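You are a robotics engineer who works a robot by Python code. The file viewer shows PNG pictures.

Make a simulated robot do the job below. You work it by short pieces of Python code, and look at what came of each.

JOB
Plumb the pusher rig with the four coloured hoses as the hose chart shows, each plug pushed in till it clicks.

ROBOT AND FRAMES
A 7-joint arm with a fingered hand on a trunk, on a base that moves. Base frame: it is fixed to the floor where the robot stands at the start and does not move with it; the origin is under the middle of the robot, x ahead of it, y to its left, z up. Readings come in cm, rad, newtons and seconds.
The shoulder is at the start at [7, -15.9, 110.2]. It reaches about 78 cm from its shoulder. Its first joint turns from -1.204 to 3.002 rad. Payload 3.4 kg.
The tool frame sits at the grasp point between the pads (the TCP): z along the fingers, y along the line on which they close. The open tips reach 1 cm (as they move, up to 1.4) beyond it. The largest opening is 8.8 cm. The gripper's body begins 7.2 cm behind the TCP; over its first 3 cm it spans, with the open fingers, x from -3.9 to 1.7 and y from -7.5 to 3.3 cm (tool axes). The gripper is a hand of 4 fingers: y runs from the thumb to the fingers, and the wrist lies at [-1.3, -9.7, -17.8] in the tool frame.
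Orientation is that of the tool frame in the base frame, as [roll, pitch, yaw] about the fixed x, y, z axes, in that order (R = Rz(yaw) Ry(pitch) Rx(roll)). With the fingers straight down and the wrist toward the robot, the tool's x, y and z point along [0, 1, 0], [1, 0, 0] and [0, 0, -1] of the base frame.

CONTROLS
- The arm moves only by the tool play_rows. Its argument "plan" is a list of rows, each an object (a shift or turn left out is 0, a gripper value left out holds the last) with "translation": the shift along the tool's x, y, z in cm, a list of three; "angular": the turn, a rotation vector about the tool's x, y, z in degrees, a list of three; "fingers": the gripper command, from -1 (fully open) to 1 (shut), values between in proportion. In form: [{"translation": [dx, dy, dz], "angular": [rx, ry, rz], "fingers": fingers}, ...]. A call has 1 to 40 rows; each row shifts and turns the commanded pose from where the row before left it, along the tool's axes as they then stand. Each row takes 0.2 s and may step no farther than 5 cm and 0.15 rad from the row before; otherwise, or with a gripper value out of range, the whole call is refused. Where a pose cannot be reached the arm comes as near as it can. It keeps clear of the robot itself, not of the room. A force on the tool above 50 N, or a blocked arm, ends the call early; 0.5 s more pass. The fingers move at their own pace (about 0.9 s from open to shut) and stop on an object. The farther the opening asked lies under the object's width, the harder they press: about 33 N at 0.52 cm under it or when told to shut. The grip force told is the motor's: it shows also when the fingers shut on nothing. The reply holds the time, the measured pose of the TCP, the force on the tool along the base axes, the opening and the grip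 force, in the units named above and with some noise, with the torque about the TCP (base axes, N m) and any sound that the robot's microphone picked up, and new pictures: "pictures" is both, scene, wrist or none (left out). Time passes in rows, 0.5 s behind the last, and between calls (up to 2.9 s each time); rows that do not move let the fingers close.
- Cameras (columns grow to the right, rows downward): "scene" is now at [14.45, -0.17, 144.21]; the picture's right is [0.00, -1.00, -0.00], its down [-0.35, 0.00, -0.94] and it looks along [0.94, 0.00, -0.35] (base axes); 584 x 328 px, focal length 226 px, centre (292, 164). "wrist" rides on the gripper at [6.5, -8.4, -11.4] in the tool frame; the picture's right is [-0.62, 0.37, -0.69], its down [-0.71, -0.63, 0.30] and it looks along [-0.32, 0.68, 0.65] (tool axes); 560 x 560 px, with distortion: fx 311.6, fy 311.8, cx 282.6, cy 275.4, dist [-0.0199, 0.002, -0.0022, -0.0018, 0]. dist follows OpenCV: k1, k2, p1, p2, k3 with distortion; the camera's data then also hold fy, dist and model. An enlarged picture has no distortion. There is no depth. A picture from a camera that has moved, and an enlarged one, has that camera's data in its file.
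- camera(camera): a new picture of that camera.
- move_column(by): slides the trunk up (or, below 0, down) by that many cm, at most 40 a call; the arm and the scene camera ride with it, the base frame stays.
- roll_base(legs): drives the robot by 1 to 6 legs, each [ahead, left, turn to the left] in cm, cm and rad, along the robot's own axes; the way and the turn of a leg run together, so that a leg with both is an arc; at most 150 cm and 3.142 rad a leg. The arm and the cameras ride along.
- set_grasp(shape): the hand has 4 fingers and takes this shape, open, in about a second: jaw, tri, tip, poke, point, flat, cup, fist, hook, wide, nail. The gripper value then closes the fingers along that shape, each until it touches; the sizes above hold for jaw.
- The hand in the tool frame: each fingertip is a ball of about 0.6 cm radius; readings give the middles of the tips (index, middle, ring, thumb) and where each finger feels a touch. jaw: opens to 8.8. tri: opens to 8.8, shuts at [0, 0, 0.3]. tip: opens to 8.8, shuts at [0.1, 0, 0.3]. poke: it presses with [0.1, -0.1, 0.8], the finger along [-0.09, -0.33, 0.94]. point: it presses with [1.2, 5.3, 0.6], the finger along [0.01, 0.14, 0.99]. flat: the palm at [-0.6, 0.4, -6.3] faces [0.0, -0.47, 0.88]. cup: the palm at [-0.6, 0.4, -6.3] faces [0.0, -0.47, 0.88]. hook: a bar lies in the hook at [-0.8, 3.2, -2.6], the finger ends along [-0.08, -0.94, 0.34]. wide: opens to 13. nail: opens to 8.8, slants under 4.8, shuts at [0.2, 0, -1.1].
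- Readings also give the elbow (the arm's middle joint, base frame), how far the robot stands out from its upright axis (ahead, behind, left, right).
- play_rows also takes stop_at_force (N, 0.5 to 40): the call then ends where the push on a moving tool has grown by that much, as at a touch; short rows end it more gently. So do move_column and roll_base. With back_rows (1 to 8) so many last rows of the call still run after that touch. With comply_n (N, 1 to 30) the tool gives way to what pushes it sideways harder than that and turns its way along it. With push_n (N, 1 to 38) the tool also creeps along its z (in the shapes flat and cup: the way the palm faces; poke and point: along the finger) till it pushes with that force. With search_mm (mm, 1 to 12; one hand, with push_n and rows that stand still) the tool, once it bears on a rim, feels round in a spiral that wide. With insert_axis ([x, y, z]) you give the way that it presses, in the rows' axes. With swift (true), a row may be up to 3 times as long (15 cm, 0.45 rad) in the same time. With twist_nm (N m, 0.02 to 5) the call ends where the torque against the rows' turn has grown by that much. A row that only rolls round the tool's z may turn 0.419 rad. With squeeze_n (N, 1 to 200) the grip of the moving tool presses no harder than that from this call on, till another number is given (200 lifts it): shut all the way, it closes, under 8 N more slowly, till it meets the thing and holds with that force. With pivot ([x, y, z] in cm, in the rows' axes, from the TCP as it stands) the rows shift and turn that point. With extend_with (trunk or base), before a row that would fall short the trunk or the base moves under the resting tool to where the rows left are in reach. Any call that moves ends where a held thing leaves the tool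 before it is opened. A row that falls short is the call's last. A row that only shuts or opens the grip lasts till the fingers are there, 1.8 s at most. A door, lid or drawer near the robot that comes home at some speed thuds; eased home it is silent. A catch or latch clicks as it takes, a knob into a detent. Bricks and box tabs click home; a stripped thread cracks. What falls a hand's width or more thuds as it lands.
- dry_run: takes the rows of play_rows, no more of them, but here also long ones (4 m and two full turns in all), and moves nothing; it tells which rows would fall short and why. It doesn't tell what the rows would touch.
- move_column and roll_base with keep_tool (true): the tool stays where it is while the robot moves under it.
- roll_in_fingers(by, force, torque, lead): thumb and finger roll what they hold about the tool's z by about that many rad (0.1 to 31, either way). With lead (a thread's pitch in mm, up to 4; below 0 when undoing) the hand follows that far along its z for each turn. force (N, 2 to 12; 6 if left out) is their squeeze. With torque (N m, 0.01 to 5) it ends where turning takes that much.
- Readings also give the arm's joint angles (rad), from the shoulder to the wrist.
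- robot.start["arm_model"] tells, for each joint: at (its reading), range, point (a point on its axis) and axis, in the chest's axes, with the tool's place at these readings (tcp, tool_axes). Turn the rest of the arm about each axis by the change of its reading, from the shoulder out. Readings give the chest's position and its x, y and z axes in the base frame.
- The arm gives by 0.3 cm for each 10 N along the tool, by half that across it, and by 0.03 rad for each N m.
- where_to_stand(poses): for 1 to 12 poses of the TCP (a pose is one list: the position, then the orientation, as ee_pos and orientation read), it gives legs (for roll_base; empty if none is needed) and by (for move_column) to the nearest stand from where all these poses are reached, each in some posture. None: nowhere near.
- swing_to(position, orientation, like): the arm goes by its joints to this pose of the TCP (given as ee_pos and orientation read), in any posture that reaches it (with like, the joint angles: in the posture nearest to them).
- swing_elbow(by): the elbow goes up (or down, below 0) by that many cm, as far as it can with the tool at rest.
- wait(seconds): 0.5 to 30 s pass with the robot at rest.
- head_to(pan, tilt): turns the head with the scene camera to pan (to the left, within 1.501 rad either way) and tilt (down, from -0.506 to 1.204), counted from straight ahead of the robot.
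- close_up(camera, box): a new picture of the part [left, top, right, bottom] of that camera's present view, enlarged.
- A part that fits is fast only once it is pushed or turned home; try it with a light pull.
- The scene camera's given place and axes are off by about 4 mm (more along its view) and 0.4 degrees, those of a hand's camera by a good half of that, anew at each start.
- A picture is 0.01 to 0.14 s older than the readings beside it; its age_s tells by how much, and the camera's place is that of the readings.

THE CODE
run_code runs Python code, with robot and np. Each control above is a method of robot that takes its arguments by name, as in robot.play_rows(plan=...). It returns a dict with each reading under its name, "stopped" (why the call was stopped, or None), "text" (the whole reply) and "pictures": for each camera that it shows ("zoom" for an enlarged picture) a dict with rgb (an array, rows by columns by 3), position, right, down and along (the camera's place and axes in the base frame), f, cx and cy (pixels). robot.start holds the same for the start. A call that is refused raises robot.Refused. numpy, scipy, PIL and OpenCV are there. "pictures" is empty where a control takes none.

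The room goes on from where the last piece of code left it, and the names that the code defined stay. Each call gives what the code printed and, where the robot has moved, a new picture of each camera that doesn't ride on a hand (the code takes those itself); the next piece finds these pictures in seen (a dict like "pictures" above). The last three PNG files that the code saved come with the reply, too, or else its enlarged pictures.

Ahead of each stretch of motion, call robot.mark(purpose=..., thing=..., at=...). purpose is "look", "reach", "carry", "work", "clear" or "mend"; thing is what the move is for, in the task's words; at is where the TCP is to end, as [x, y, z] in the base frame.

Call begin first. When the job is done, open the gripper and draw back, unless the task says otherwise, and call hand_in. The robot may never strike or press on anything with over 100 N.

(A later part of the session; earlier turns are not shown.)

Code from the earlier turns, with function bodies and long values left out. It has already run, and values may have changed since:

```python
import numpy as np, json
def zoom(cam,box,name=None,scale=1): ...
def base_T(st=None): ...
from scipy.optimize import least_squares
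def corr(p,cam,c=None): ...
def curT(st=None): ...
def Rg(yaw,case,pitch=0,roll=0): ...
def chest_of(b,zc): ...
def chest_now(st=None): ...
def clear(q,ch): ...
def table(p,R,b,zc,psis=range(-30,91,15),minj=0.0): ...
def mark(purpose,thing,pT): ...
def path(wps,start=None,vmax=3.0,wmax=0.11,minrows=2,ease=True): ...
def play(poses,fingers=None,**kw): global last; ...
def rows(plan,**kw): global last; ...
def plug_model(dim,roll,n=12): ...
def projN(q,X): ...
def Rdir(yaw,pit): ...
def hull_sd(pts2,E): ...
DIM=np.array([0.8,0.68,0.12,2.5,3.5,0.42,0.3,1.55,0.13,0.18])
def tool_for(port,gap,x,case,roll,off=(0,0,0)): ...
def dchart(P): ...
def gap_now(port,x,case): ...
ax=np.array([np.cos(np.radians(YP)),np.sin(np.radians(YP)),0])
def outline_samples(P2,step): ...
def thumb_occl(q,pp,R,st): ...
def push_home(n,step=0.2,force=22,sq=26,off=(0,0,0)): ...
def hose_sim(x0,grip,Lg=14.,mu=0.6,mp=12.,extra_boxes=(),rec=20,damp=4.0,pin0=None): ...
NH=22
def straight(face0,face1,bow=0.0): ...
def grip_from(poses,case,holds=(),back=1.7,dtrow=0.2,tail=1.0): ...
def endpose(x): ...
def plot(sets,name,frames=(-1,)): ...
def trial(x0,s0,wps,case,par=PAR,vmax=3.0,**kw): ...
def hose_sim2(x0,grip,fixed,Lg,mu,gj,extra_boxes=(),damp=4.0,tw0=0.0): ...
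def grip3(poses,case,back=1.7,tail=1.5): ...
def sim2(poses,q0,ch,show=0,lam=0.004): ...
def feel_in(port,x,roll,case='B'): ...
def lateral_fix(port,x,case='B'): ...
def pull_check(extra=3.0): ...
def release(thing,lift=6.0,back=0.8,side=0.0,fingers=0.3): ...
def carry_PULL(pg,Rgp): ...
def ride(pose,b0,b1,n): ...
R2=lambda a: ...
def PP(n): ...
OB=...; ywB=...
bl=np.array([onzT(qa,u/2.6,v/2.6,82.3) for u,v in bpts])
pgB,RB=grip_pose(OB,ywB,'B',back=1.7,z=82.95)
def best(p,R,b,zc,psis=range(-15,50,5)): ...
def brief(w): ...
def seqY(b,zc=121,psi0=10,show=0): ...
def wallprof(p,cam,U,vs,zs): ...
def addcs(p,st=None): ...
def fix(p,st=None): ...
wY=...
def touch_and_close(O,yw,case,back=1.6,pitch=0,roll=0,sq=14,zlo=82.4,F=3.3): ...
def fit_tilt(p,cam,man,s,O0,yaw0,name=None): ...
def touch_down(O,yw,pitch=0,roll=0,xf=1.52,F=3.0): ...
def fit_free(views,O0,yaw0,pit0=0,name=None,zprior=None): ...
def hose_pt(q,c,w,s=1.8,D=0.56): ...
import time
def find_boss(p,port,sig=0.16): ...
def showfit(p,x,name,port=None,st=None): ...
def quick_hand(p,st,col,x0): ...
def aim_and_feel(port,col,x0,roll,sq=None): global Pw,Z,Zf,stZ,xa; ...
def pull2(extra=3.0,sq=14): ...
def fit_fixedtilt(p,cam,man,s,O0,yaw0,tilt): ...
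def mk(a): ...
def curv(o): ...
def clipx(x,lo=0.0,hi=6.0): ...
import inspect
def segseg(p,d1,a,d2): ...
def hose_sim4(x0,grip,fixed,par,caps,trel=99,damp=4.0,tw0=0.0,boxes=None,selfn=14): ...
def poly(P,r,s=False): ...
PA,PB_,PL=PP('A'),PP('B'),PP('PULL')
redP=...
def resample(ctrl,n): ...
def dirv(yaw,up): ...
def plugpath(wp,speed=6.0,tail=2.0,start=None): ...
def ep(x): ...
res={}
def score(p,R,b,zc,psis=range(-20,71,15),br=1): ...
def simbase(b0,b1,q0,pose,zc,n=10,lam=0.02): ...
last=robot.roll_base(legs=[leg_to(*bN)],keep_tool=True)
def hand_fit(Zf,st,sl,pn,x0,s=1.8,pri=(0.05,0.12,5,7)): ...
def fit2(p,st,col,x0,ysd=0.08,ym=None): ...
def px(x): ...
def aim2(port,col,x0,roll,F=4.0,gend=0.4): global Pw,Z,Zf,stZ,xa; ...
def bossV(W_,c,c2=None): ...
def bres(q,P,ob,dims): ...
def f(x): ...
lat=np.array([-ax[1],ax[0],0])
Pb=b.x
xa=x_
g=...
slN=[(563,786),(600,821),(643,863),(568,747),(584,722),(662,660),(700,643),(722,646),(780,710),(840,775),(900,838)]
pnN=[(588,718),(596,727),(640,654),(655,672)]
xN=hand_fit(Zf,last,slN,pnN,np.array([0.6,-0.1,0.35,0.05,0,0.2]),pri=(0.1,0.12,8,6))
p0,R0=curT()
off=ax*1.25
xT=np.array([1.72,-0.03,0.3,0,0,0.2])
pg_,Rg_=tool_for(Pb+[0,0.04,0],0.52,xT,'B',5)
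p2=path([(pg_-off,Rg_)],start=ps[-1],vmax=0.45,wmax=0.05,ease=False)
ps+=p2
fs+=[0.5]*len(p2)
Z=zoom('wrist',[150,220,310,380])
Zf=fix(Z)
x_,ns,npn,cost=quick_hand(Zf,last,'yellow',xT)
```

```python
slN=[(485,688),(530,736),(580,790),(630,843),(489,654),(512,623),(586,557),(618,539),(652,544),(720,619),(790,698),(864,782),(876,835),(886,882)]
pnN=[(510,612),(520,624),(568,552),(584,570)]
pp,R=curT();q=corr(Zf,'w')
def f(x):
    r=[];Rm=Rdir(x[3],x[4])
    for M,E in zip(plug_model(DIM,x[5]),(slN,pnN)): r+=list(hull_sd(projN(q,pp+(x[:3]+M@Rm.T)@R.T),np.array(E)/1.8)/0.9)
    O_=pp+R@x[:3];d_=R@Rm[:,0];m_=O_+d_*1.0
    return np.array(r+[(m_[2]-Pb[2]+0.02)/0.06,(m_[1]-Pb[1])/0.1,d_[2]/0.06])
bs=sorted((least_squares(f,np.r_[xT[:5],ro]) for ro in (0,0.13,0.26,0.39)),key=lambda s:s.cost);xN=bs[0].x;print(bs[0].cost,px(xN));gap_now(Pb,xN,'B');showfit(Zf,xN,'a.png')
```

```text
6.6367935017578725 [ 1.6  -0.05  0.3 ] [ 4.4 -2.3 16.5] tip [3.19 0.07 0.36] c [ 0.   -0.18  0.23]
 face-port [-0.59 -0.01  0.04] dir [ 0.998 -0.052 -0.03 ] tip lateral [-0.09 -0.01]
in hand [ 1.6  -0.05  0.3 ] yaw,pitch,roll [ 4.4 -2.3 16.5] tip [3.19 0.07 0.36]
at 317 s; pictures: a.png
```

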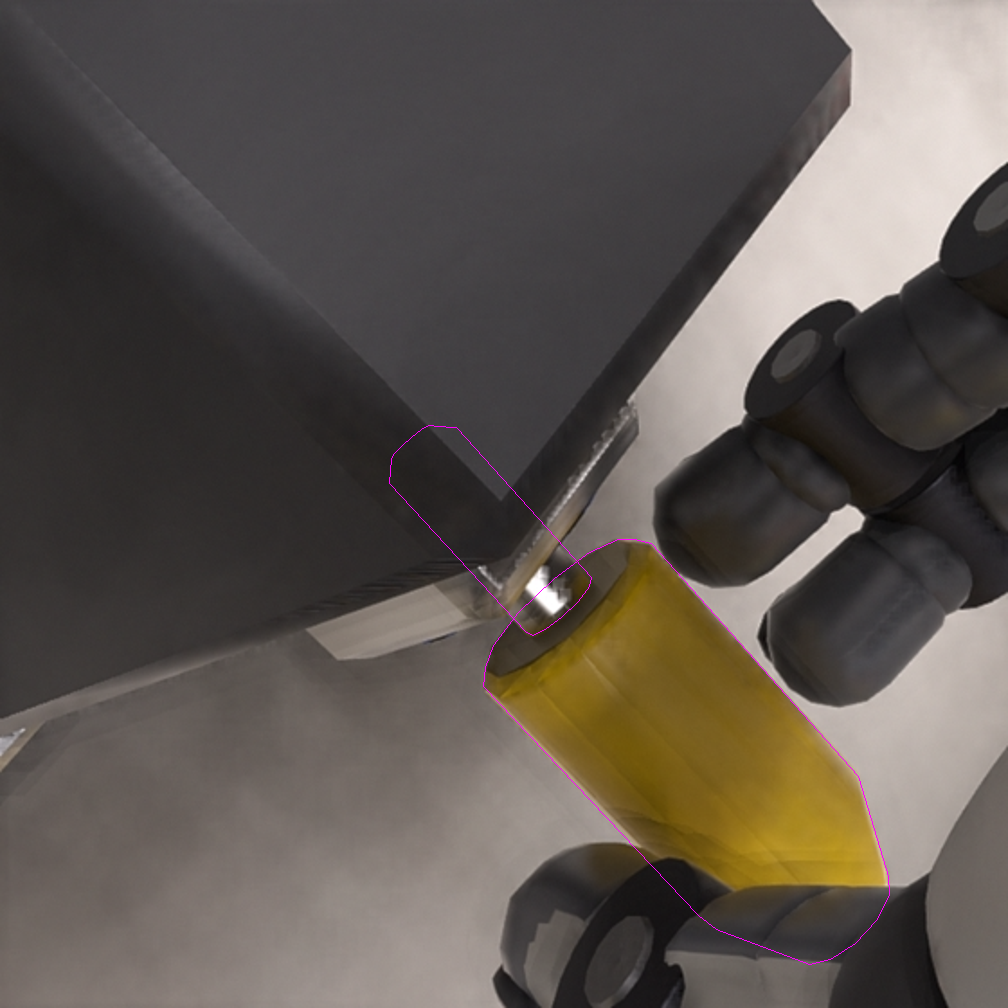

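```python
mark('work','yellow hose plug into cylinder PUSH',curT()[0]+ax*0.6)
rows([{'translation':[-0.14,-0.02,-0.02],'fingers':0.6},{'fingers':1.0},{'fingers':1.0}],squeeze_n=33)
xa=np.array([1.74,-0.03,0.3,0.02,0,0.28]);g=gap_now(Pb,xa,'B')
ok=push_home(10,force=24,sq=33,off=lat*0.05);g=gap_now(Pb,xa,'B');print('snap',ok,'g',g)
Z=zoom('wrist',[150,220,310,380],'a.png',1.8)
```

```text
t 318.3 stopped None TCP [ 91.97 -24.57  87.21] x [1.    0.021 0.015] z [ 0.013  0.079 -0.997]
 F(T) [-0.3 -0.7 -0.6] M [ 0.02 -0.01 -0.04] open 0.82 grip 32.8 tips [[0.75, 0.85, 0.31], [-0.66, 0.84, 0.32], [-2.1, -0.52, -4.98], [-0.02, -1.21, 0.12]]
 q [ 2.32   0.66  -0.77   2.077  0.916  0.351  0.159] psi -13.7 base [52.46 12.23  0.45] chest z 121.33 {'chart': (4.0, 'fore'), 'rig': (1.4, 'cam'), 'wall': (29.9, 'cam'), 'head': (14.0, 'upper'), 'chest': (13.6, 'upper')}
  * mean force : [0.05, -0.81, 0.17]
  * touch : [[0.77, 0.64, 0.25], [-0.7, 0.55, 0.3], None, [0.01, -0.89, 0.2]]
  * joints allow a turn about the tool's z of : [0.0, -6.283]
 face-port [-0.67  0.05 -0.03] dir [1.    0.001 0.013] tip lateral [ 0.05 -0.01]
t 320.7 stopped None TCP [ 92.88 -24.76  87.22] x [1.    0.011 0.004] z [ 0.003  0.083 -0.997]
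 F(T) [-19.1  -1.4  -1. ] M [ 0.01  0.03 -0.09] open 0.79 grip 33.3 tips [[0.75, 0.85, 0.31], [-0.85, 0.88, 0.25], [-2.11, -0.41, -5.54], [-0.22, -1.29, 0.13]]
 q [ 2.229  0.595 -0.752  2.023  1.03   0.257  0.12 ] psi -18.9 base [52.45 12.24  0.45] chest z 121.37 {'chart': (5.1, 'fore'), 'rig': (1.4, 'cam'), 'wall': (28.9, 'cam'), 'head': (14.0, 'upper'), 'chest': (13.2, 'upper')}
  * touch : [[0.73, 0.56, 0.31], [-0.85, 0.66, 0.24], None, [-0.41, -0.92, 0.17]]
  * joints allow a turn about the tool's z of : [0.0, -6.283]
  * heard : snap
 face-port [ 0.24 -0.15 -0.04] dir [ 1.    -0.009  0.002] tip lateral [-0.17 -0.03]
snap True g -0.24079368184990813
at 321 s; pictures: scene, a.png
```

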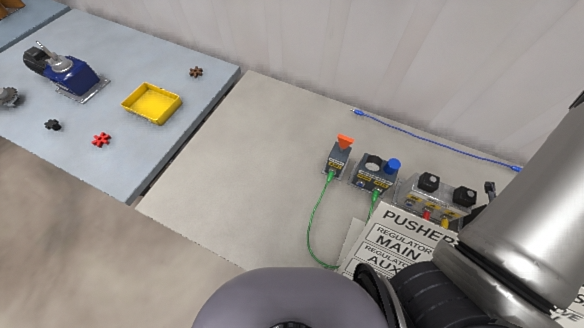

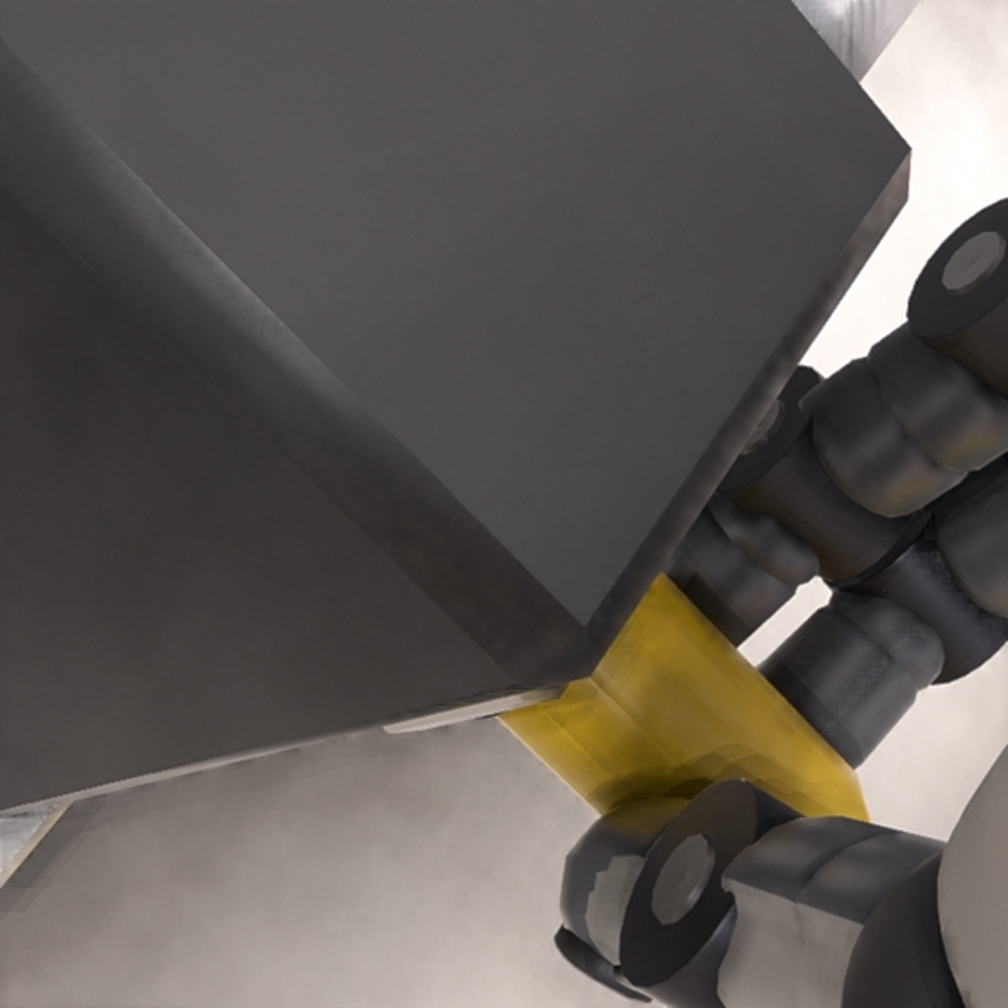

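```python
held=pull2();print(held)
Z=zoom('wrist',[150,220,310,380],'a.png',1.8)
```

```text
t 322.6 stopped stopped in row 7: the force on the tool changed by as much as was asked; the commanded pose now lies on the row's line, as far along as the tool got TCP [ 92.72 -24.56  87.38] x [1.    0.017 0.011] z [ 0.01   0.08  -0.997]
 F(T) [-1.  -1.8 -1.2] M [-0.01  0.02 -0.01] open 0.98 grip 14.0 tips [[0.82, 1.02, 0.28], [-0.68, 1.01, 0.29], [-2.05, -0.33, -5.62], [-0.22, -1.29, 0.13]]
 q [ 2.278  0.627 -0.759  2.049  0.97   0.304  0.141] psi -16.1 base [52.46 12.23  0.45] chest z 121.33 {'chart': (4.8, 'fore'), 'rig': (1.4, 'cam'), 'wall': (29.1, 'cam'), 'head': (14.0, 'upper'), 'chest': (13.4, 'upper')}
  * touch : [[0.86, 0.7, 0.31], [-0.71, 0.58, 0.28], None, [-0.19, -0.89, 0.12]]
  * joints allow a turn about the tool's z of : [0.0, -6.283]
  * stopped in row 7 : the force on the tool changed by as much as was asked; the commanded pose now lies on the row's line, as far along as the tool got
moved [-0.16  0.21  0.16] of 1.72
True
at 323 s; pictures: scene, a.png
```

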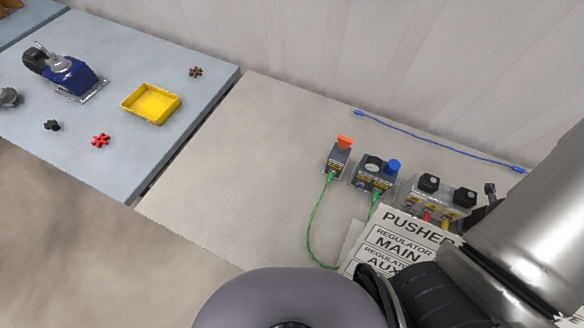

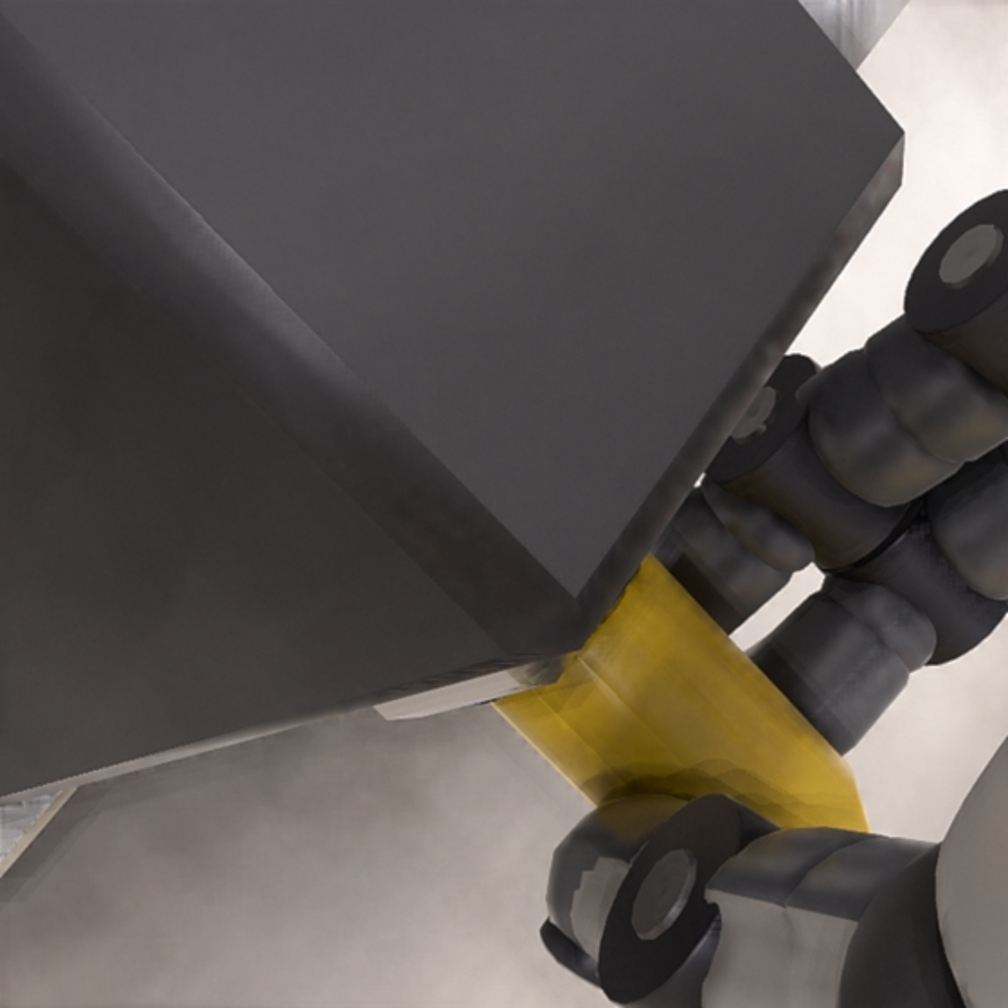

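```python
src=inspect.getsource(hose_sim4).replace('def hose_sim4','def hose_sim5')
src=src.replace("x[:,-1]=fixed[0];x[:,-2]=fixed[0]-3.4*fixed[1];v[:,-2:]=0","pass")
src=src.replace("mass[:,0]=mp/2+1","mass[:,0]=mp/2+1;mass[:,-2]=l/2+mp/2;mass[:,-1]=mp/2+1;rad[-1]=0.8;rad[-2]=0.55;rs[-1]=0.75")
src=src.replace(";off[-1]=99","").replace(";m_[:,-1]=False","").replace("if held and it%8==0:","if False:")
src=src.replace("log.append(np.column_stack([(Fp*t[:,0]).sum(-1),np.linalg.norm(cr[:,0],axis=-1)*kb[:,0,0]/981,np.degrees(tw)]))","log.append(np.column_stack([np.linalg.norm(Fp,axis=-1),(t[:,1]@u0)*kb[:,0,0]/981,(t[:,1]@np.cross(u0,d0))*kb[:,0,0]/981]))")
exec(src)
PX,PI_=PP('AUX'),PP('AIR')
grn=[PX-[3.4,0,0],[86,4.3,86.3],[81,4.5,84.8],[76,5.5,83],[71,9,82.3],[70,14,82.3],[73,19,82.4],[79,20,83.8],[85,19,86],PI_-[3.4,0,0]]
yl_=res['direct'][-1][0][1:-1]
CAPB=poly(grn,0.28)+[(P_,P_-[2.8,0,0],0.8,False) for P_ in (PX,PI_,PA,PB_)]+poly(list(yl_[4:16]),0.28)+poly(redP[:4],0.28)
print(OB,ywB,pgB,RB.round(2));print(np.round(bl,1) if np.size(bl)<200 else np.shape(bl))
Zs=zoom('scene',[330,90,560,210],'a.png',2.2)
print(wY)
```

```text
[124.14451366  20.08135351  82.75      ] 90.48357196555264 [124.10886314  18.38099207  82.95      ] [[-0.01  1.    0.  ]
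 [ 1.    0.01  0.  ]
 [ 0.    0.   -1.  ]]
[[124.6  16.5  82.3]
 [124.4  12.3  82.3]
 [123.8   8.3  82.3]
 [123.7   4.5  82.3]
 [123.6   0.   82.3]
 [123.2  -4.4  82.3]
 [123.5  -8.8  82.3]
 [123.6 -13.8  82.3]
 [123.6 -18.8  82.3]
 [123.8 -23.8  82.3]
 [124.5 -29.4  82.3]
 [124.9 -34.4  82.3]]
[(array([118.02257938,  44.82888149,  87.95      ]), array([[-0.01952824,  0.99980931,  0.        ],
       [ 0.99980931,  0.01952824,  0.        ],
       [ 0.        ,  0.        , -1.        ]])), ((112, 53, 102), array([[ 0.04511944,  0.99619692,  0.07453808],
       [ 0.92629288, -0.06966087,  0.37030913],
       [ 0.37409321,  0.05233596, -0.92591318]])), ((101.5, 60, 116), array([[ 0.04833325,  0.96984631,  0.2388766 ],
       [ 0.83330436, -0.17101007,  0.52569897],
       [ 0.55069751,  0.17364818, -0.81644263]])), ((88, 56, 122), array([[ 0.29439822,  0.88233531,  0.36717038],
       [ 0.75797761, -0.4495723 ,  0.47260416],
       [ 0.58206497,  0.1391731 , -0.8011437 ]])), ((86.5, 40, 108), array([[ 0.82285744,  0.52991926,  0.2051614 ],
       [ 0.5141784 , -0.8480481 ,  0.12819907],
       [ 0.2419219 ,  0.        , -0.97029573]])), ((89.3, 20, 96), array([[ 0.99095864,  0.10324154, -0.08568636],
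       [ 0.11512638, -0.98227768,  0.14790698],
       [-0.06889766, -0.15643447, -0.98528238]])), ((90.3, 6, 93), array([[ 0.99567499,  0.016934  , -0.09134852],
       [ 0.03846767, -0.97014795,  0.23944353],
       [-0.08456684, -0.2419219 , -0.96660346]])), ((90.5, -8, 91.8), array([[ 0.9961947 ,  0.        , -0.08715574],
       [ 0.02693261, -0.95105652,  0.30784109],
       [-0.08289004, -0.30901699, -0.94743746]])), ((90.3, -14.3, 90.3), array([[ 0.99756405,  0.        , -0.06975647],
       [ 0.02385812, -0.93969262,  0.341187  ],
       [-0.06554964, -0.34202014, -0.93740358]])), (array([ 89.72313422, -15.29933885,  87.39550488]), array([[ 0.99874927,  0.0265392 , -0.04237418],
       [ 0.03944051, -0.93906877,  0.34145906],
       [-0.03073022, -0.34270325, -0.93894097]]))]
at 323 s; pictures: a.png
```

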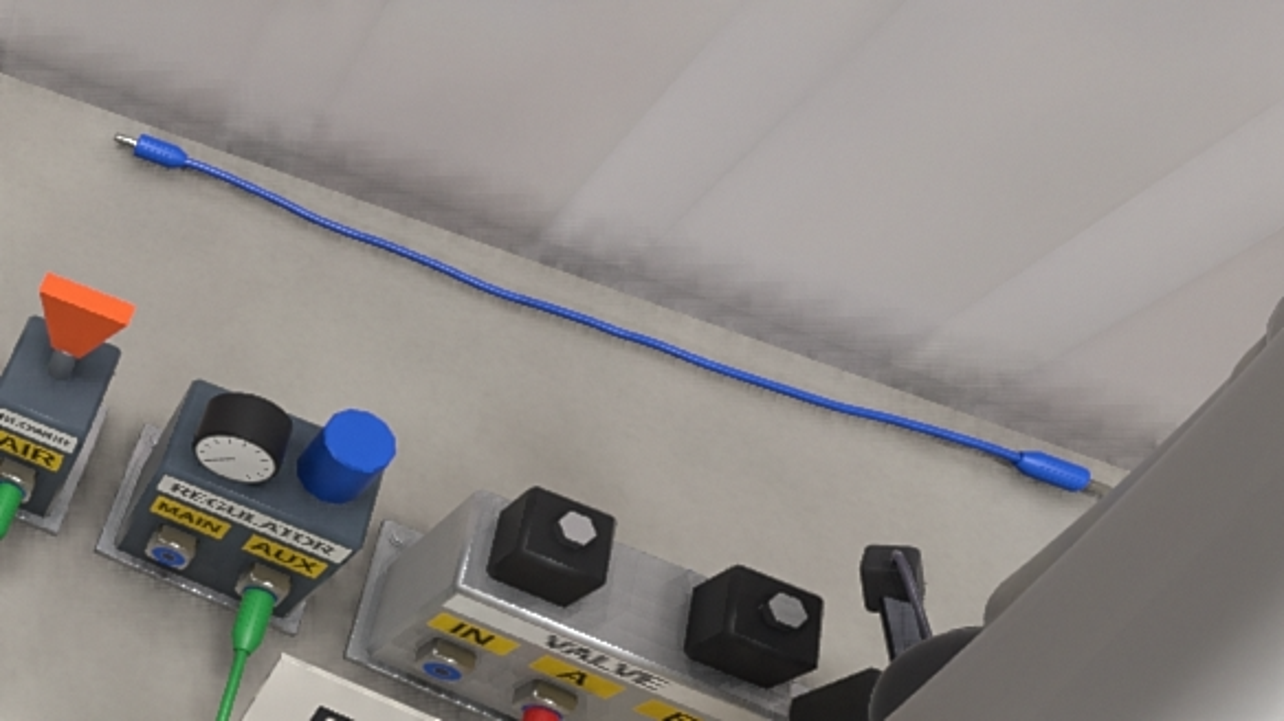

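```python
xb0=np.vstack([OB,resample([OB-[0,3.4,0]]+[list(a) for a in bl[1:-1]]+[[124.9,-34.9,82.75]],NH),[124.5,-38.3,82.75]]);xb0[2:-2,2]=82.3
bL=np.array([49.3,28,0.5]);chL=chest_of(bL,121.1)
xI=np.array([1.5,0.05,0.35,np.radians(4),0,0.2]);peI,ReI=tool_for('IN',2.05,xI,'B',6)
sB=(pgB,RB)
PB5=[[11,0.35,12,0],[11,0.7,12,0],[11,0.5,5,0],[13,0.35,12,0],[13,0.7,5,0],[13,0.5,12,0]]
def tryB(wps,vmax=3.0,wmax=0.11,show=True,q0=None):
    ps=[sB]+path(wps,start=sB,vmax=vmax,wmax=wmax);o,lg=hose_sim5(xb0,grip3(ps,'B',tail=1.5),None,PB5,CAPB,damp=2.0)
    print(len(ps),'rows',endpose(o[-1]).tolist());print(' pitch M',lg[::3,0,1].round(0));print(' yaw M',lg[::3,0,2].round(0));print(' Fmax',lg[2:,:,0].max(0).round(0))
    return o,lg,ps
tailI=[((89.5,20,97),Rg(10,'B',6,4)),((90,5,92.5),Rg(-22,'B',3,4)),((90.2,-7.5,90),Rg(-25,'B',1,4)),((90.2,-7,87.8),Rg(-4,'B',0,5)),(peI-ax*0.45+[0,0,0.05],ReI),(peI,ReI)]
wB1=[((122.5,22,87),Rg(92,'B',8,-2)),((116,42,97),Rg(92,'B',22,-3)),((103,59,114),Rg(82,'B',42,-8)),((88.5,57,122),Rg(65,'B',48,-8)),((87.5,40,110),Rg(38,'B',28,0))]+tailI
t0=time.time();oB1,lgB1,psB1=tryB(wB1,vmax=4.0);print(time.time()-t0)
n=len(oB1);plot([oB1[:,0][::4],oB1[-1]],'a.png')
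for br in (1,):
    print(score(pgB,RB,bL,121.1,br=1),score(pgB,RB,bL,121.1,br=-1));table(pgB,RB,bL,121.1,psis=range(-30,61,15),minj=0.1)
```

```text
len 51.8
48 rows [[102.0, 37.0, 83.0, 40.0, 4.0], [107.0, 32.0, 83.0, 25.0, 4.0], [100.0, 39.0, 83.0, 49.0, 4.0], [99.0, 38.0, 83.0, 40.0, 4.0], [102.0, 38.0, 83.0, 44.0, 4.0], [104.0, 36.0, 83.0, 33.0, 4.0]]
 pitch M [-214.  -78. -100. -108. -122. -138. -157. -172. -167. -161. -186. -196.
 -179. -106.  -95.  -17.  -18.  -28.  -35.]
 yaw M [-186.   -4.   -6.  -10.  -10.   -6.  -20.    4.   46.   51.   70.  102.
  109.  195.  223.  285.  314.  306.  313.]
 Fmax [ 74.  79.  80.  86. 101.  74.]
25.252728939056396
(1.4, -20, array([ 1.55,  0.38, -0.32,  0.75, -2.24,  0.24,  2.54]), (5.1, 'fore')) (1.4, -20, array([ 1.55,  0.38, -0.32,  0.75,  0.91, -0.24, -0.6 ]), (5.1, 'fore'))
   -30 [ 1.53  0.32 -0.47  0.75  1.18 -0.3  -0.72] 0.71 rig 4.9/fore wall 1.4/hand9
   -30 [ 1.53  0.32 -0.47  0.75 -1.96  0.3   2.42] 0.58 rig 4.9/fore wall 1.4/hand9
   -15 [ 1.56  0.41 -0.24  0.75  0.74 -0.22 -0.51] 0.71 rig 5.2/fore wall 1.4/hand9
   -15 [ 1.56  0.41 -0.24  0.75 -2.41  0.22  2.63] 0.37 rig 5.1/fore wall 1.4/hand9
   0 [ 1.58  0.51 -0.    0.75  0.07 -0.18 -0.08] 0.71 chart 9.4/upper rig 5.3/fore wall 1.4/hand9
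   15 [ 1.56  0.61  0.25  0.75 -0.63 -0.21  0.38] 0.71 chart 8.2/upper rig 5.1/fore wall 1.4/hand9
   15 [ 1.56  0.61  0.25  0.75  2.51  0.21 -2.76] 0.24 chart 8.2/upper rig 5.1/fore wall 1.4/hand9
   30 [ 1.52  0.7   0.52  0.75 -1.11 -0.28  0.63] 0.71 chart 6.8/upper rig 4.8/fore wall 1.4/hand9
   30 [ 1.52  0.7   0.52  0.75  2.03  0.28 -2.52] 0.49 chart 6.8/upper rig 4.8/fore wall 1.4/hand9
   45 [ 1.43  0.77  0.82  0.75 -1.44 -0.37  0.71] 0.71 chart 5.3/upper rig 4.4/fore wall 1.4/hand9
   45 [ 1.43  0.77  0.82  0.75  1.7   0.37 -2.43] 0.57 chart 5.3/upper rig 4.4/fore wall 1.4/hand9
   60 [ 1.32  0.83  1.14  0.75 -1.68 -0.46  0.71] 0.71 chart 3.7/upper rig 3.9/fore wall 1.4/hand9
   60 [ 1.32  0.83  1.14  0.75  1.46  0.46 -2.43] 0.57 chart 3.7/upper rig 3.9/fore wall 1.4/hand9
at 323 s; pictures: a.png
```

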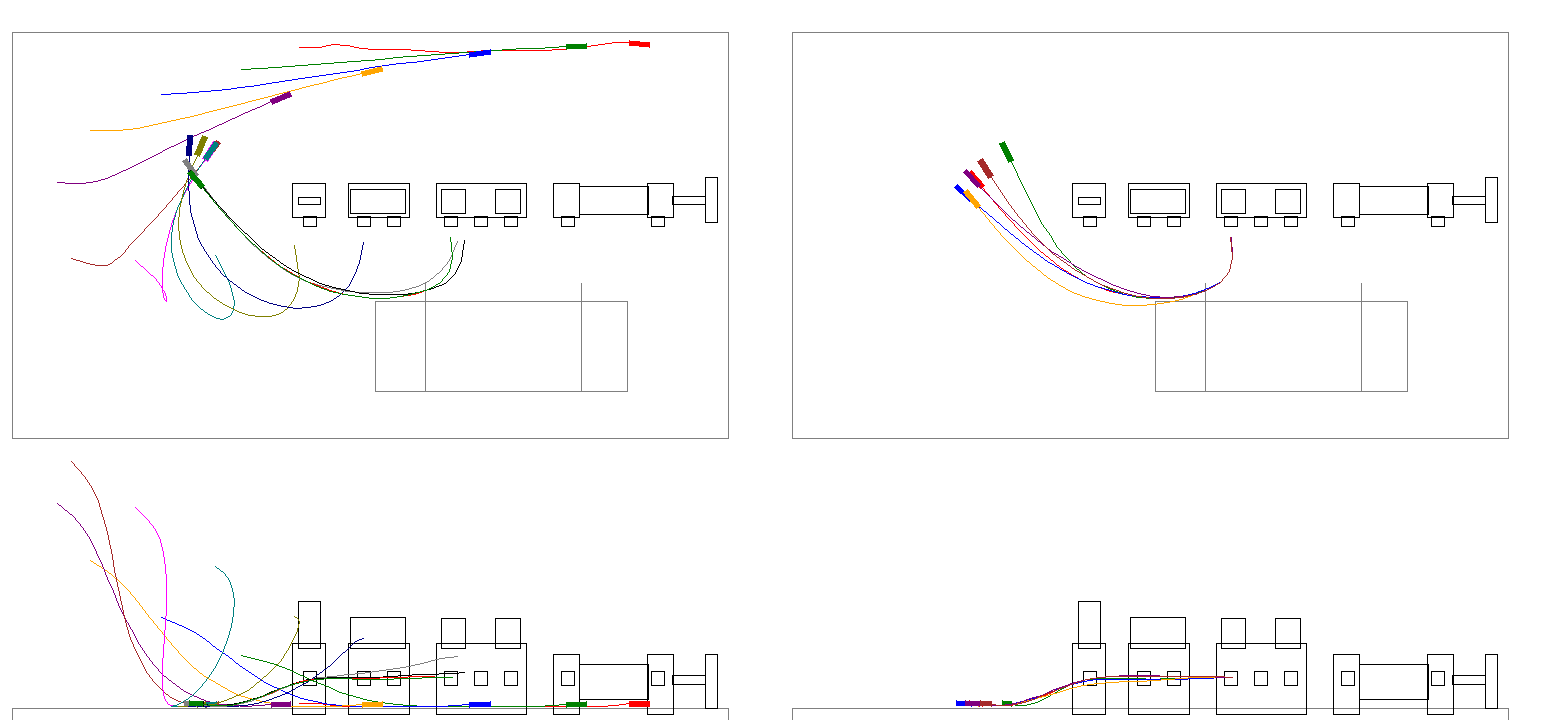

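```python
p0,R0=curT();q0=np.array(last['joint angles']);b0=base_T(last);chN=chest_now()
upX=p0-R0[:,2]*4.0-ax*1.0
wX=[(upX,R0),((94,-22,103),Rg(12,'B',-3,0))]
psX=[(p0,R0)]*2+path(wX,vmax=3.5);qs,w=sim2(psX,q0,chN,lam=0.02);print('exit',len(psX),brief(w),qs[-1].round(2))
rd=ride(psX[-1],b0,bL,8);print([ (a[0].round(1).tolist()) for a in rd[1::2]])
for k,pz in enumerate(rd):
    s_=0.5-0.5*np.cos(np.pi*(k+1)/8);c_=clear(qs[-1],chest_of(b0+(bL-b0)*s_,121.3))
    if k%2: print('  ',c_['chart'],c_['rig'])
qX=qs[-1];sX=rd[-1]
RBn=Rg(ywB,'B',4,-3);pgBn=OB-RBn@[1.6,-0.03,0.38];print(pgBn.round(2))
wRb=[((106,6,104),Rg(42,'B',0,-6)),((119.5,16.5,96),Rg(80,'B',3,-6)),(pgBn+[-0.4,0,5],RBn),(pgBn+[0,0,1.9],RBn)]
psR=path(wRb,start=sX,vmax=4.0,wmax=0.13)
for lam in (0.02,0.004):
    qs,w=sim2(psR+[(pgBn,RBn)],qX,chest_of(bL,121.3),show=3 if lam==0.02 else 0,lam=lam);print('reach',len(psR),brief(w),w['wall'],qs[-1].round(2))
qP=qs[-1]
qs,w=sim2(psB1[1:],qP,chest_of(bL,121.3),show=3,lam=0.02);print('carry',brief(w),w['wall'],w['chest'])
```

```text
exit 9 {'chart': (4.2, 'fore', 3), 'rig': (1.5, 'cam', 0), 'head': (11.1, 'upper', 8), 'jm': (0.24, 4, 7), '-step': (-0.29, '', 6)} [ 2.26 -0.08 -1.13  2.27  1.2  -0.25 -0.11]
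[[93.8, -19.4, 103.0], [93.4, -13.1, 103.0], [92.8, -6.7, 103.0], [92.5, -4.1, 103.0]]
   (8.4, 'hand1') (8.1, 'hand8')
   (7.8, 'hand1') (8.6, 'hand9')
   (7.3, 'hand1') (8.6, 'hand8')
   (7.0, 'hand1') (8.8, 'hand9')
[124.17  18.46  83.02]
   2 [100.5   1.9 103.9] [ 2.31 -0.16 -0.96  2.16  1.15 -0.17 -0.12] psi -42 jm (0.24, 2) chart (13.2, 'hand3') rig (8.2, 'hand8')
   5 [109.4   8.7 103.4] [ 2.41 -0.01 -0.7   1.96  1.37  0.03 -0.61] psi -26 jm (0.39, 2) chart (18.3, 'fore') rig (9.9, 'hand8')
   8 [117.2  15.1  98.3] [ 2.32  0.37 -0.38  1.64  0.88  0.17 -0.61] psi -2 jm (0.64, 1) chart (18.2, 'upper') rig (11.5, 'hand3')
   11 [123.4  18.4  89.4] [ 1.88  0.53 -0.12  1.09  0.79 -0.06 -0.78] psi 2 jm (0.93, 2) chart (12.9, 'upper') rig (9.4, 'fore')
   14 [124.2  18.5  83. ] [ 1.59  0.51 -0.05  0.8   0.92 -0.13 -0.86] psi -3 jm (0.77, 4) chart (9.5, 'upper') rig (4.8, 'fore')
reach 14 {'chart': (8.6, 'hand1', 0), 'rig': (4.8, 'fore', 14), 'head': (9.8, 'upper', 3), 'jm': (0.24, 2, 2), '-step': (-0.31, '', 5)} (1.5, 'hand9', 13) [ 1.59  0.51 -0.05  0.8   0.92 -0.13 -0.86]
reach 14 {'chart': (8.6, 'hand1', 0), 'rig': (4.8, 'fore', 14), 'head': (9.9, 'upper', 4), 'jm': (0.22, 2, 2), '-step': (-0.23, '', 11)} (1.5, 'hand9', 13) [ 1.59  0.55  0.04  0.8   0.61 -0.11 -0.64]
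   2 [121.5  24.8  88.9] [ 1.89  0.54  0.03  1.17  1.17 -0.03 -1.22] psi 11 jm (0.94, 2) chart (13.1, 'upper') rig (8.4, 'fore')
   5 [118.6  35.   93.4] [ 2.    0.57  0.29  1.36  1.09  0.2  -1.18] psi 30 jm (0.96, 1) chart (14.4, 'upper') rig (10.8, 'fore')
   8 [114.9  44.3  98.6] [ 2.06  0.54  0.5   1.5   0.99  0.39 -1.  ] psi 40 jm (0.91, 1) chart (15.6, 'upper') rig (16.3, 'fore')
   11 [110.1  53.5 105.8] [ 2.12  0.44  0.7   1.6   0.94  0.62 -0.77] psi 46 jm (0.85, 2) chart (17.0, 'upper') rig (23.8, 'fore')
   14 [104.   58.9 113.1] [ 2.24  0.35  0.81  1.73  0.93  0.81 -0.53] psi 46 jm (0.72, 1) chart (18.5, 'upper') rig (30.2, 'fore')
   17 [ 93.1  58.2 119.9] [ 2.47  0.26  0.99  2.    1.14  1.19 -0.27] psi 40 jm (0.5, 1) chart (19.5, 'upper') rig (34.6, 'upper')
   20 [ 88.2  55.3 121.2] [ 2.52  0.2   1.13  2.05  1.39  1.46 -0.14] psi 38 jm (0.44, 1) chart (19.5, 'upper') rig (35.1, 'upper')
   23 [ 87.6  46.1 114.4] [2.47 0.31 1.08 2.25 1.55 1.58 0.04] psi 43 jm (0.26, 4) chart (19.5, 'upper') rig (28.0, 'hand9')
   26 [ 87.7  36.3 107.4] [2.43 0.48 0.9  2.43 1.61 1.56 0.17] psi 47 jm (0.09, 4) chart (18.7, 'upper') rig (17.2, 'hand9')
   29 [ 88.8  26.6 100.6] [2.42 0.72 0.56 2.49 1.51 1.48 0.15] psi 51 jm (0.02, 4) chart (15.0, 'hand2') rig (8.2, 'hand9')
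   32 [89.6 17.5 96.1] [2.52 1.   0.2  2.43 1.42 1.48 0.03] psi 55 jm (0.08, 4) chart (8.7, 'hand2') rig (6.4, 'hand9')
   35 [89.9  9.5 93.6] [ 2.8   1.06 -0.26  2.32  1.44  1.36  0.01] psi 49 jm (0.17, 1) chart (6.1, 'hand2') rig (5.1, 'hand4')
   38 [90.1 -1.7 91.3] [ 2.84  0.9  -0.69  2.13  1.56  0.96 -0.19] psi 25 jm (0.13, 1) chart (5.3, 'fore') rig (3.2, 'hand4')
   41 [90.2 -7.4 89.2] [ 2.71  0.88 -0.81  2.    1.55  0.72 -0.35] psi 11 jm (0.25, 1) chart (4.6, 'fore') rig (3.1, 'hand4')
   44 [90.2 -6.3 87.6] [ 2.62  0.86 -0.8   2.08  1.18  0.59 -0.24] psi 6 jm (0.35, 1) chart (2.3, 'fore') rig (1.8, 'cam')
   46 [90.7 -5.3 87.3] [ 2.58  0.84 -0.78  2.09  1.08  0.56 -0.19] psi 5 jm (0.39, 1) chart (2.1, 'fore') rig (1.5, 'cam')
carry {'chart': (1.7, 'fore', 45), 'rig': (1.5, 'cam', 46), 'head': (8.7, 'upper', 19), 'jm': (0.02, 4, 29), '-step': (-0.44, '', 1)} (2.0, 'hand9', 0) (9.4, 'upper', 19)
at 323 s; pictures: none, as the robot has not moved
```

```python
wR2=[(upX,R0),((96,-19,102.5),Rg(14,'B',-4,-2)),((108,0,103),Rg(45,'B',0,-6)),((119.5,15,96),Rg(80,'B',3,-6)),(pgBn+[-0.4,0,5],RBn),(pgBn+[0,0,1.9],RBn)]
psR2=[(p0,R0)]*2+path(wR2,vmax=4.0,wmax=0.13)
qs,w=sim2(psR2+[(pgBn,RBn)],q0,chN,show=3,lam=0.02);print('reach',len(psR2),brief(w),w['wall'],w['chest'])
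qP=qs[-1]
qs,w=sim2(psB1[1:]+[tool_for('IN',0,xI,'B',6)],qP,chN,show=3,lam=0.02);print('carry',brief(w) if qs else w,w.get('wall'),w.get('chest'))
for nm_,pz in {'pick2':((101,36,83),Rg(40,'B',0,0)),'pick2b':((106,31,83),Rg(25,'B',0,0)),'pick2c':((92,42,83),Rg(65,'B',0,0)),'MAIN':tool_for('MAIN',0,xI,'B',22),'MAINpre':tool_for('MAIN',2.4,xI,'B',22)}.items():
    print(nm_);table(*pz,b0,121.3,psis=range(-15,76,15),minj=0.05)
```

```text
2 [ 92.  -24.8  89.5] [ 2.36  0.58 -0.83  2.11  0.97  0.29  0.11] psi -16 jm (0.4, 4) chart (4.4, 'fore') rig (2.8, 'hand9')
   5 [ 94.3 -21.3 100.8] [ 2.33  0.   -1.    2.26  0.72 -0.09  0.39] psi -38 jm (0.25, 4) chart (8.3, 'hand3') rig (6.2, 'hand8')
   8 [ 99.7 -13.2 102.8] [ 2.33 -0.27 -0.87  2.26  0.74 -0.14  0.41] psi -42 jm (0.13, 2) chart (12.6, 'hand3') rig (7.4, 'hand8')
   11 [106.4  -2.4 103. ] [ 2.38 -0.39 -0.63  2.12  0.09 -0.13  1.06] psi -39 jm (0.01, 2) chart (15.3, 'upper') rig (8.6, 'hand8')
   14 [113.2   7.3 101.2] [ 2.3  -0.36 -0.51  1.87  0.03 -0.08  0.98] psi -35 jm (0.04, 2) chart (15.3, 'upper') rig (11.1, 'hand8')
   17 [119.7  15.2  95.7] [ 2.08 -0.17 -0.38  1.5   0.72  0.02 -0.  ] psi -24 jm (0.23, 2) chart (13.6, 'upper') rig (11.1, 'fore')
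   20 [124.   18.5  86.5] [ 1.71  0.   -0.3   0.97  0.35 -0.09  0.18] psi -18 jm (0.4, 2) chart (8.1, 'upper') rig (7.6, 'fore')
   22 [124.2  18.5  83. ] [ 1.57  0.   -0.34  0.83  0.42 -0.1   0.17] psi -21 jm (0.4, 2) chart (5.9, 'upper') rig (4.9, 'fore')
reach 22 {'chart': (4.4, 'fore', 2), 'rig': (1.5, 'cam', 0), 'head': (7.3, 'upper', 11), 'jm': (0.01, 2, 10), '-step': (-0.47, '', 11)} (1.5, 'hand9', 21) (5.2, 'upper', 12)
   2 [121.5  24.8  88.9] [ 1.81 -0.06 -0.2   1.08  0.49 -0.06  0.08] psi -12 jm (0.34, 2) chart (9.8, 'upper') rig (8.1, 'fore')
   5 [118.6  35.   93.4] [ 1.87 -0.28 -0.25  1.07  0.65 -0.12  0.21] psi -19 jm (0.12, 2) chart (11.6, 'upper') rig (10.5, 'fore')
   8 [114.9  44.3  98.6] [ 1.96 -0.39 -0.13  1.02 -0.1  -0.15  1.09] psi -16 jm (0.01, 2) chart (12.8, 'upper') rig (16.3, 'fore')
   11 [110.1  53.5 105.8] [ 2.03 -0.38  0.28  0.91 -1.13 -0.41  2.01] psi 5 jm (0.02, 2) chart (13.6, 'upper') rig (23.5, 'fore')
   14 [104.   58.9 113.1] [ 2.12 -0.39  0.6   0.94 -1.5  -0.64  2.34] psi 18 jm (0.01, 2) chart (14.7, 'upper') rig (29.3, 'fore')
   17 [ 93.1  58.2 119.9] [ 2.36 -0.39  0.95  1.21 -1.66 -1.06  2.66] psi 25 jm (0.01, 2) chart (15.3, 'upper') rig (33.9, 'upper')
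   20 [ 88.2  55.3 121.2] [ 2.34 -0.39  1.18  1.24 -1.67 -1.45  2.77] psi 35 jm (0.01, 2) chart (15.3, 'upper') rig (33.9, 'upper')
   23 [ 87.6  46.1 114.4] [ 2.43 -0.31  1.08  1.53 -1.38 -1.49  3.  ] psi 28 jm (0.0, 7) chart (15.3, 'upper') rig (28.0, 'hand9')
   26 [ 87.7  36.3 107.4] [ 2.27 -0.1   1.08  1.8   1.81  1.58  0.09] psi 40 jm (0.3, 2) chart (15.2, 'upper') rig (17.2, 'hand9')
   29 [ 88.8  26.6 100.6] [2.18 0.12 0.92 2.01 1.85 1.48 0.21] psi 44 jm (0.51, 4) chart (14.3, 'upper') rig (8.2, 'hand9')
   32 [89.6 17.5 96.1] [2.13 0.36 0.75 2.12 1.85 1.4  0.26] psi 47 jm (0.39, 4) chart (8.7, 'hand2') rig (6.3, 'hand9')
   35 [89.9  9.5 93.6] [2.16 0.58 0.55 2.2  1.83 1.32 0.37] psi 47 jm (0.31, 4) chart (6.1, 'hand2') rig (5.1, 'hand4')
   38 [90.1 -1.7 91.3] [2.36 0.89 0.15 2.27 1.66 1.27 0.28] psi 45 jm (0.24, 4) chart (5.6, 'hand7') rig (3.2, 'hand4')
   41 [90.2 -7.4 89.2] [ 2.48  0.94 -0.14  2.27  1.49  1.16  0.12] psi 38 jm (0.24, 4) chart (5.0, 'fore') rig (3.1, 'hand4')
   44 [90.2 -6.3 87.6] [ 2.37  0.89 -0.11  2.33  1.26  1.09  0.07] psi 35 jm (0.19, 4) chart (2.8, 'fore') rig (1.8, 'cam')
   47 [92.8 -5.3 87.3] [ 2.33  0.86 -0.05  2.26  1.26  1.07 -0.02] psi 34 jm (0.25, 4) chart (4.4, 'fore') rig (1.4, 'hand9')
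carry {'chart': (2.2, 'fore', 45), 'rig': (1.4, 'hand9', 47), 'head': (5.2, 'upper', 23), 'jm': (0.0, 2, 10), '-step': (-3.1, '', 24)} (2.0, 'hand9', 0) (3.8, 'upper', 18)
pick2
   30 [ 1.58 -0.3   0.48  0.88 -1.25 -1.26  2.43] 0.1 chart 8.1/upper chest 4.8/upper
   30 [ 1.58 -0.3   0.48  0.88  1.9   1.26 -0.71] 0.1 chart 8.1/upper chest 4.8/upper
   45 [ 1.51 -0.21  0.7   0.88 -1.49 -1.37  2.45] 0.19 chart 6.8/upper chest 5.4/upper
   45 [ 1.51 -0.21  0.7   0.88  1.65  1.37 -0.69] 0.19 chart 6.8/upper chest 5.4/upper
   60 [ 1.43 -0.13  0.92  0.88 -1.73 -1.47  2.45] 0.27 chart 5.3/upper rig 9.8/fore chest 5.8/upper
   60 [ 1.43 -0.13  0.92  0.88  1.41  1.47 -0.69] 0.27 chart 5.3/upper rig 9.8/fore chest 5.8/upper
   75 [ 1.33 -0.08  1.15  0.88 -1.96 -1.58  2.42] 0.33 chart 3.8/upper rig 8.4/fore chest 6.0/upper
   75 [ 1.33 -0.08  1.15  0.88  1.18  1.58 -0.72] 0.33 chart 3.8/upper rig 8.4/fore chest 6.0/upper
pick2b
   15 [ 1.53 -0.29  0.23  0.69 -0.91 -1.27  2.36] 0.12 chart 7.0/upper rig 6.9/hand2 chest 5.1/upper
   15 [ 1.53 -0.29  0.23  0.69  2.24  1.27 -0.78] 0.12 chart 7.0/upper rig 6.9/hand2 chest 5.1/upper
   30 [ 1.5  -0.2   0.47  0.69 -1.16 -1.35  2.41] 0.2 chart 6.2/upper rig 6.9/hand2 chest 5.6/upper
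   30 [ 1.5  -0.2   0.47  0.69  1.98  1.35 -0.73] 0.2 chart 6.2/upper rig 6.9/hand2 chest 5.6/upper
   45 [ 1.45 -0.13  0.71  0.69 -1.42 -1.43  2.43] 0.27 chart 5.2/upper rig 6.9/hand2 chest 6.0/upper
   45 [ 1.45 -0.13  0.71  0.69  1.73  1.43 -0.71] 0.27 chart 5.2/upper rig 6.9/hand2 chest 6.0/upper
   60 [ 1.38 -0.07  0.95  0.69 -1.66 -1.52  2.44] 0.33 chart 4.2/upper rig 6.4/fore chest 6.3/upper
   60 [ 1.38 -0.07  0.95  0.69  1.48  1.52 -0.71] 0.33 chart 4.2/upper rig 6.4/fore chest 6.3/upper
   75 [ 1.3  -0.02  1.19  0.69 -1.91 -1.6   2.42] 0.38 chart 2.9/upper rig 5.6/fore chest 6.4/upper
   75 [ 1.3  -0.02  1.19  0.69  1.23  1.6  -0.72] 0.38 chart 2.9/upper rig 5.6/fore chest 6.4/upper
pick2c
   45 [ 1.59 -0.35  0.71  1.13 -1.64 -1.27  2.46] 0.05 chart 9.1/upper chest 4.2/upper
   45 [ 1.59 -0.35  0.71  1.13  1.51  1.27 -0.69] 0.05 chart 9.1/upper chest 4.2/upper
   60 [ 1.48 -0.25  0.9   1.13 -1.85 -1.4   2.43] 0.15 chart 7.1/upper chest 4.9/upper
   60 [ 1.48 -0.25  0.9   1.13  1.29  1.4  -0.71] 0.15 chart 7.1/upper chest 4.9/upper
   75 [ 1.36 -0.17  1.09  1.13 -2.07 -1.53  2.38] 0.23 chart 5.1/upper chest 5.2/upper
   75 [ 1.36 -0.17  1.09  1.13  1.07  1.53 -0.76] 0.23 chart 5.1/upper chest 5.2/upper
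MAIN
   -15 [ 2.22 -0.19 -0.15  2.22 -0.19 -0.09  2.19] 0.21 chart 5.2/fore rig 1.4/hand9 chest 6.7/upper
   0 [ 2.24  0.05 -0.04  2.22  1.85  0.27  0.03] 0.29 chart 5.3/fore rig 1.4/hand9 chest 8.7/upper
   15 [2.24 0.29 0.07 2.22 1.63 0.5  0.14] 0.29 chart 5.2/fore rig 1.4/hand9
   30 [2.21 0.53 0.19 2.22 1.51 0.73 0.14] 0.29 chart 5.1/fore rig 1.4/hand9
   45 [2.13 0.76 0.34 2.22 1.4  0.95 0.1 ] 0.29 chart 5.0/fore rig 1.4/hand9
   60 [1.97 0.97 0.58 2.22 1.31 1.18 0.04] 0.29 chart 4.8/fore rig 1.4/hand9
   75 [ 1.62  1.14  0.98  2.22  1.2   1.4  -0.03] 0.29 chart 4.3/fore rig 1.4/hand9
MAINpre
   -15 [ 2.23 -0.22 -0.12  2.3  -0.56 -0.03  2.61] 0.18 chart 3.4/fore rig 1.9/cam chest 6.4/upper
   -15 [ 2.23 -0.22 -0.12  2.3   2.58  0.03 -0.53] 0.18 chart 3.4/fore rig 1.9/cam chest 6.4/upper
   0 [ 2.25  0.02 -0.02  2.3  -1.52 -0.26 -2.84] 0.17 chart 3.4/fore rig 1.9/cam chest 8.5/upper
   0 [ 2.25  0.02 -0.02  2.3   1.62  0.26  0.31] 0.21 chart 3.4/fore rig 1.9/cam chest 8.5/upper
   15 [ 2.24  0.27  0.08  2.3  -1.63 -0.49 -2.84] 0.16 chart 3.3/fore rig 1.9/cam
   15 [2.24 0.27 0.08 2.3  1.51 0.49 0.3 ] 0.21 chart 3.3/fore rig 1.9/cam
   30 [ 2.21  0.51  0.19  2.3  -1.71 -0.72 -2.88] 0.12 chart 3.1/fore rig 1.9/cam
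   30 [2.21 0.51 0.19 2.3  1.43 0.72 0.26] 0.21 chart 3.1/fore rig 1.9/cam
   45 [ 2.13  0.74  0.33  2.3  -1.79 -0.95 -2.94] 0.07 chart 2.9/fore rig 1.9/cam
   45 [2.13 0.74 0.33 2.3  1.35 0.95 0.2 ] 0.21 chart 2.9/fore rig 1.9/cam
   60 [1.97 0.96 0.55 2.3  1.27 1.18 0.14] 0.21 chart 2.7/fore rig 1.9/cam
   75 [1.64 1.14 0.94 2.3  1.17 1.4  0.05] 0.21 chart 2.4/fore rig 1.9/cam
at 323 s; pictures: none, as the robot has not moved
```

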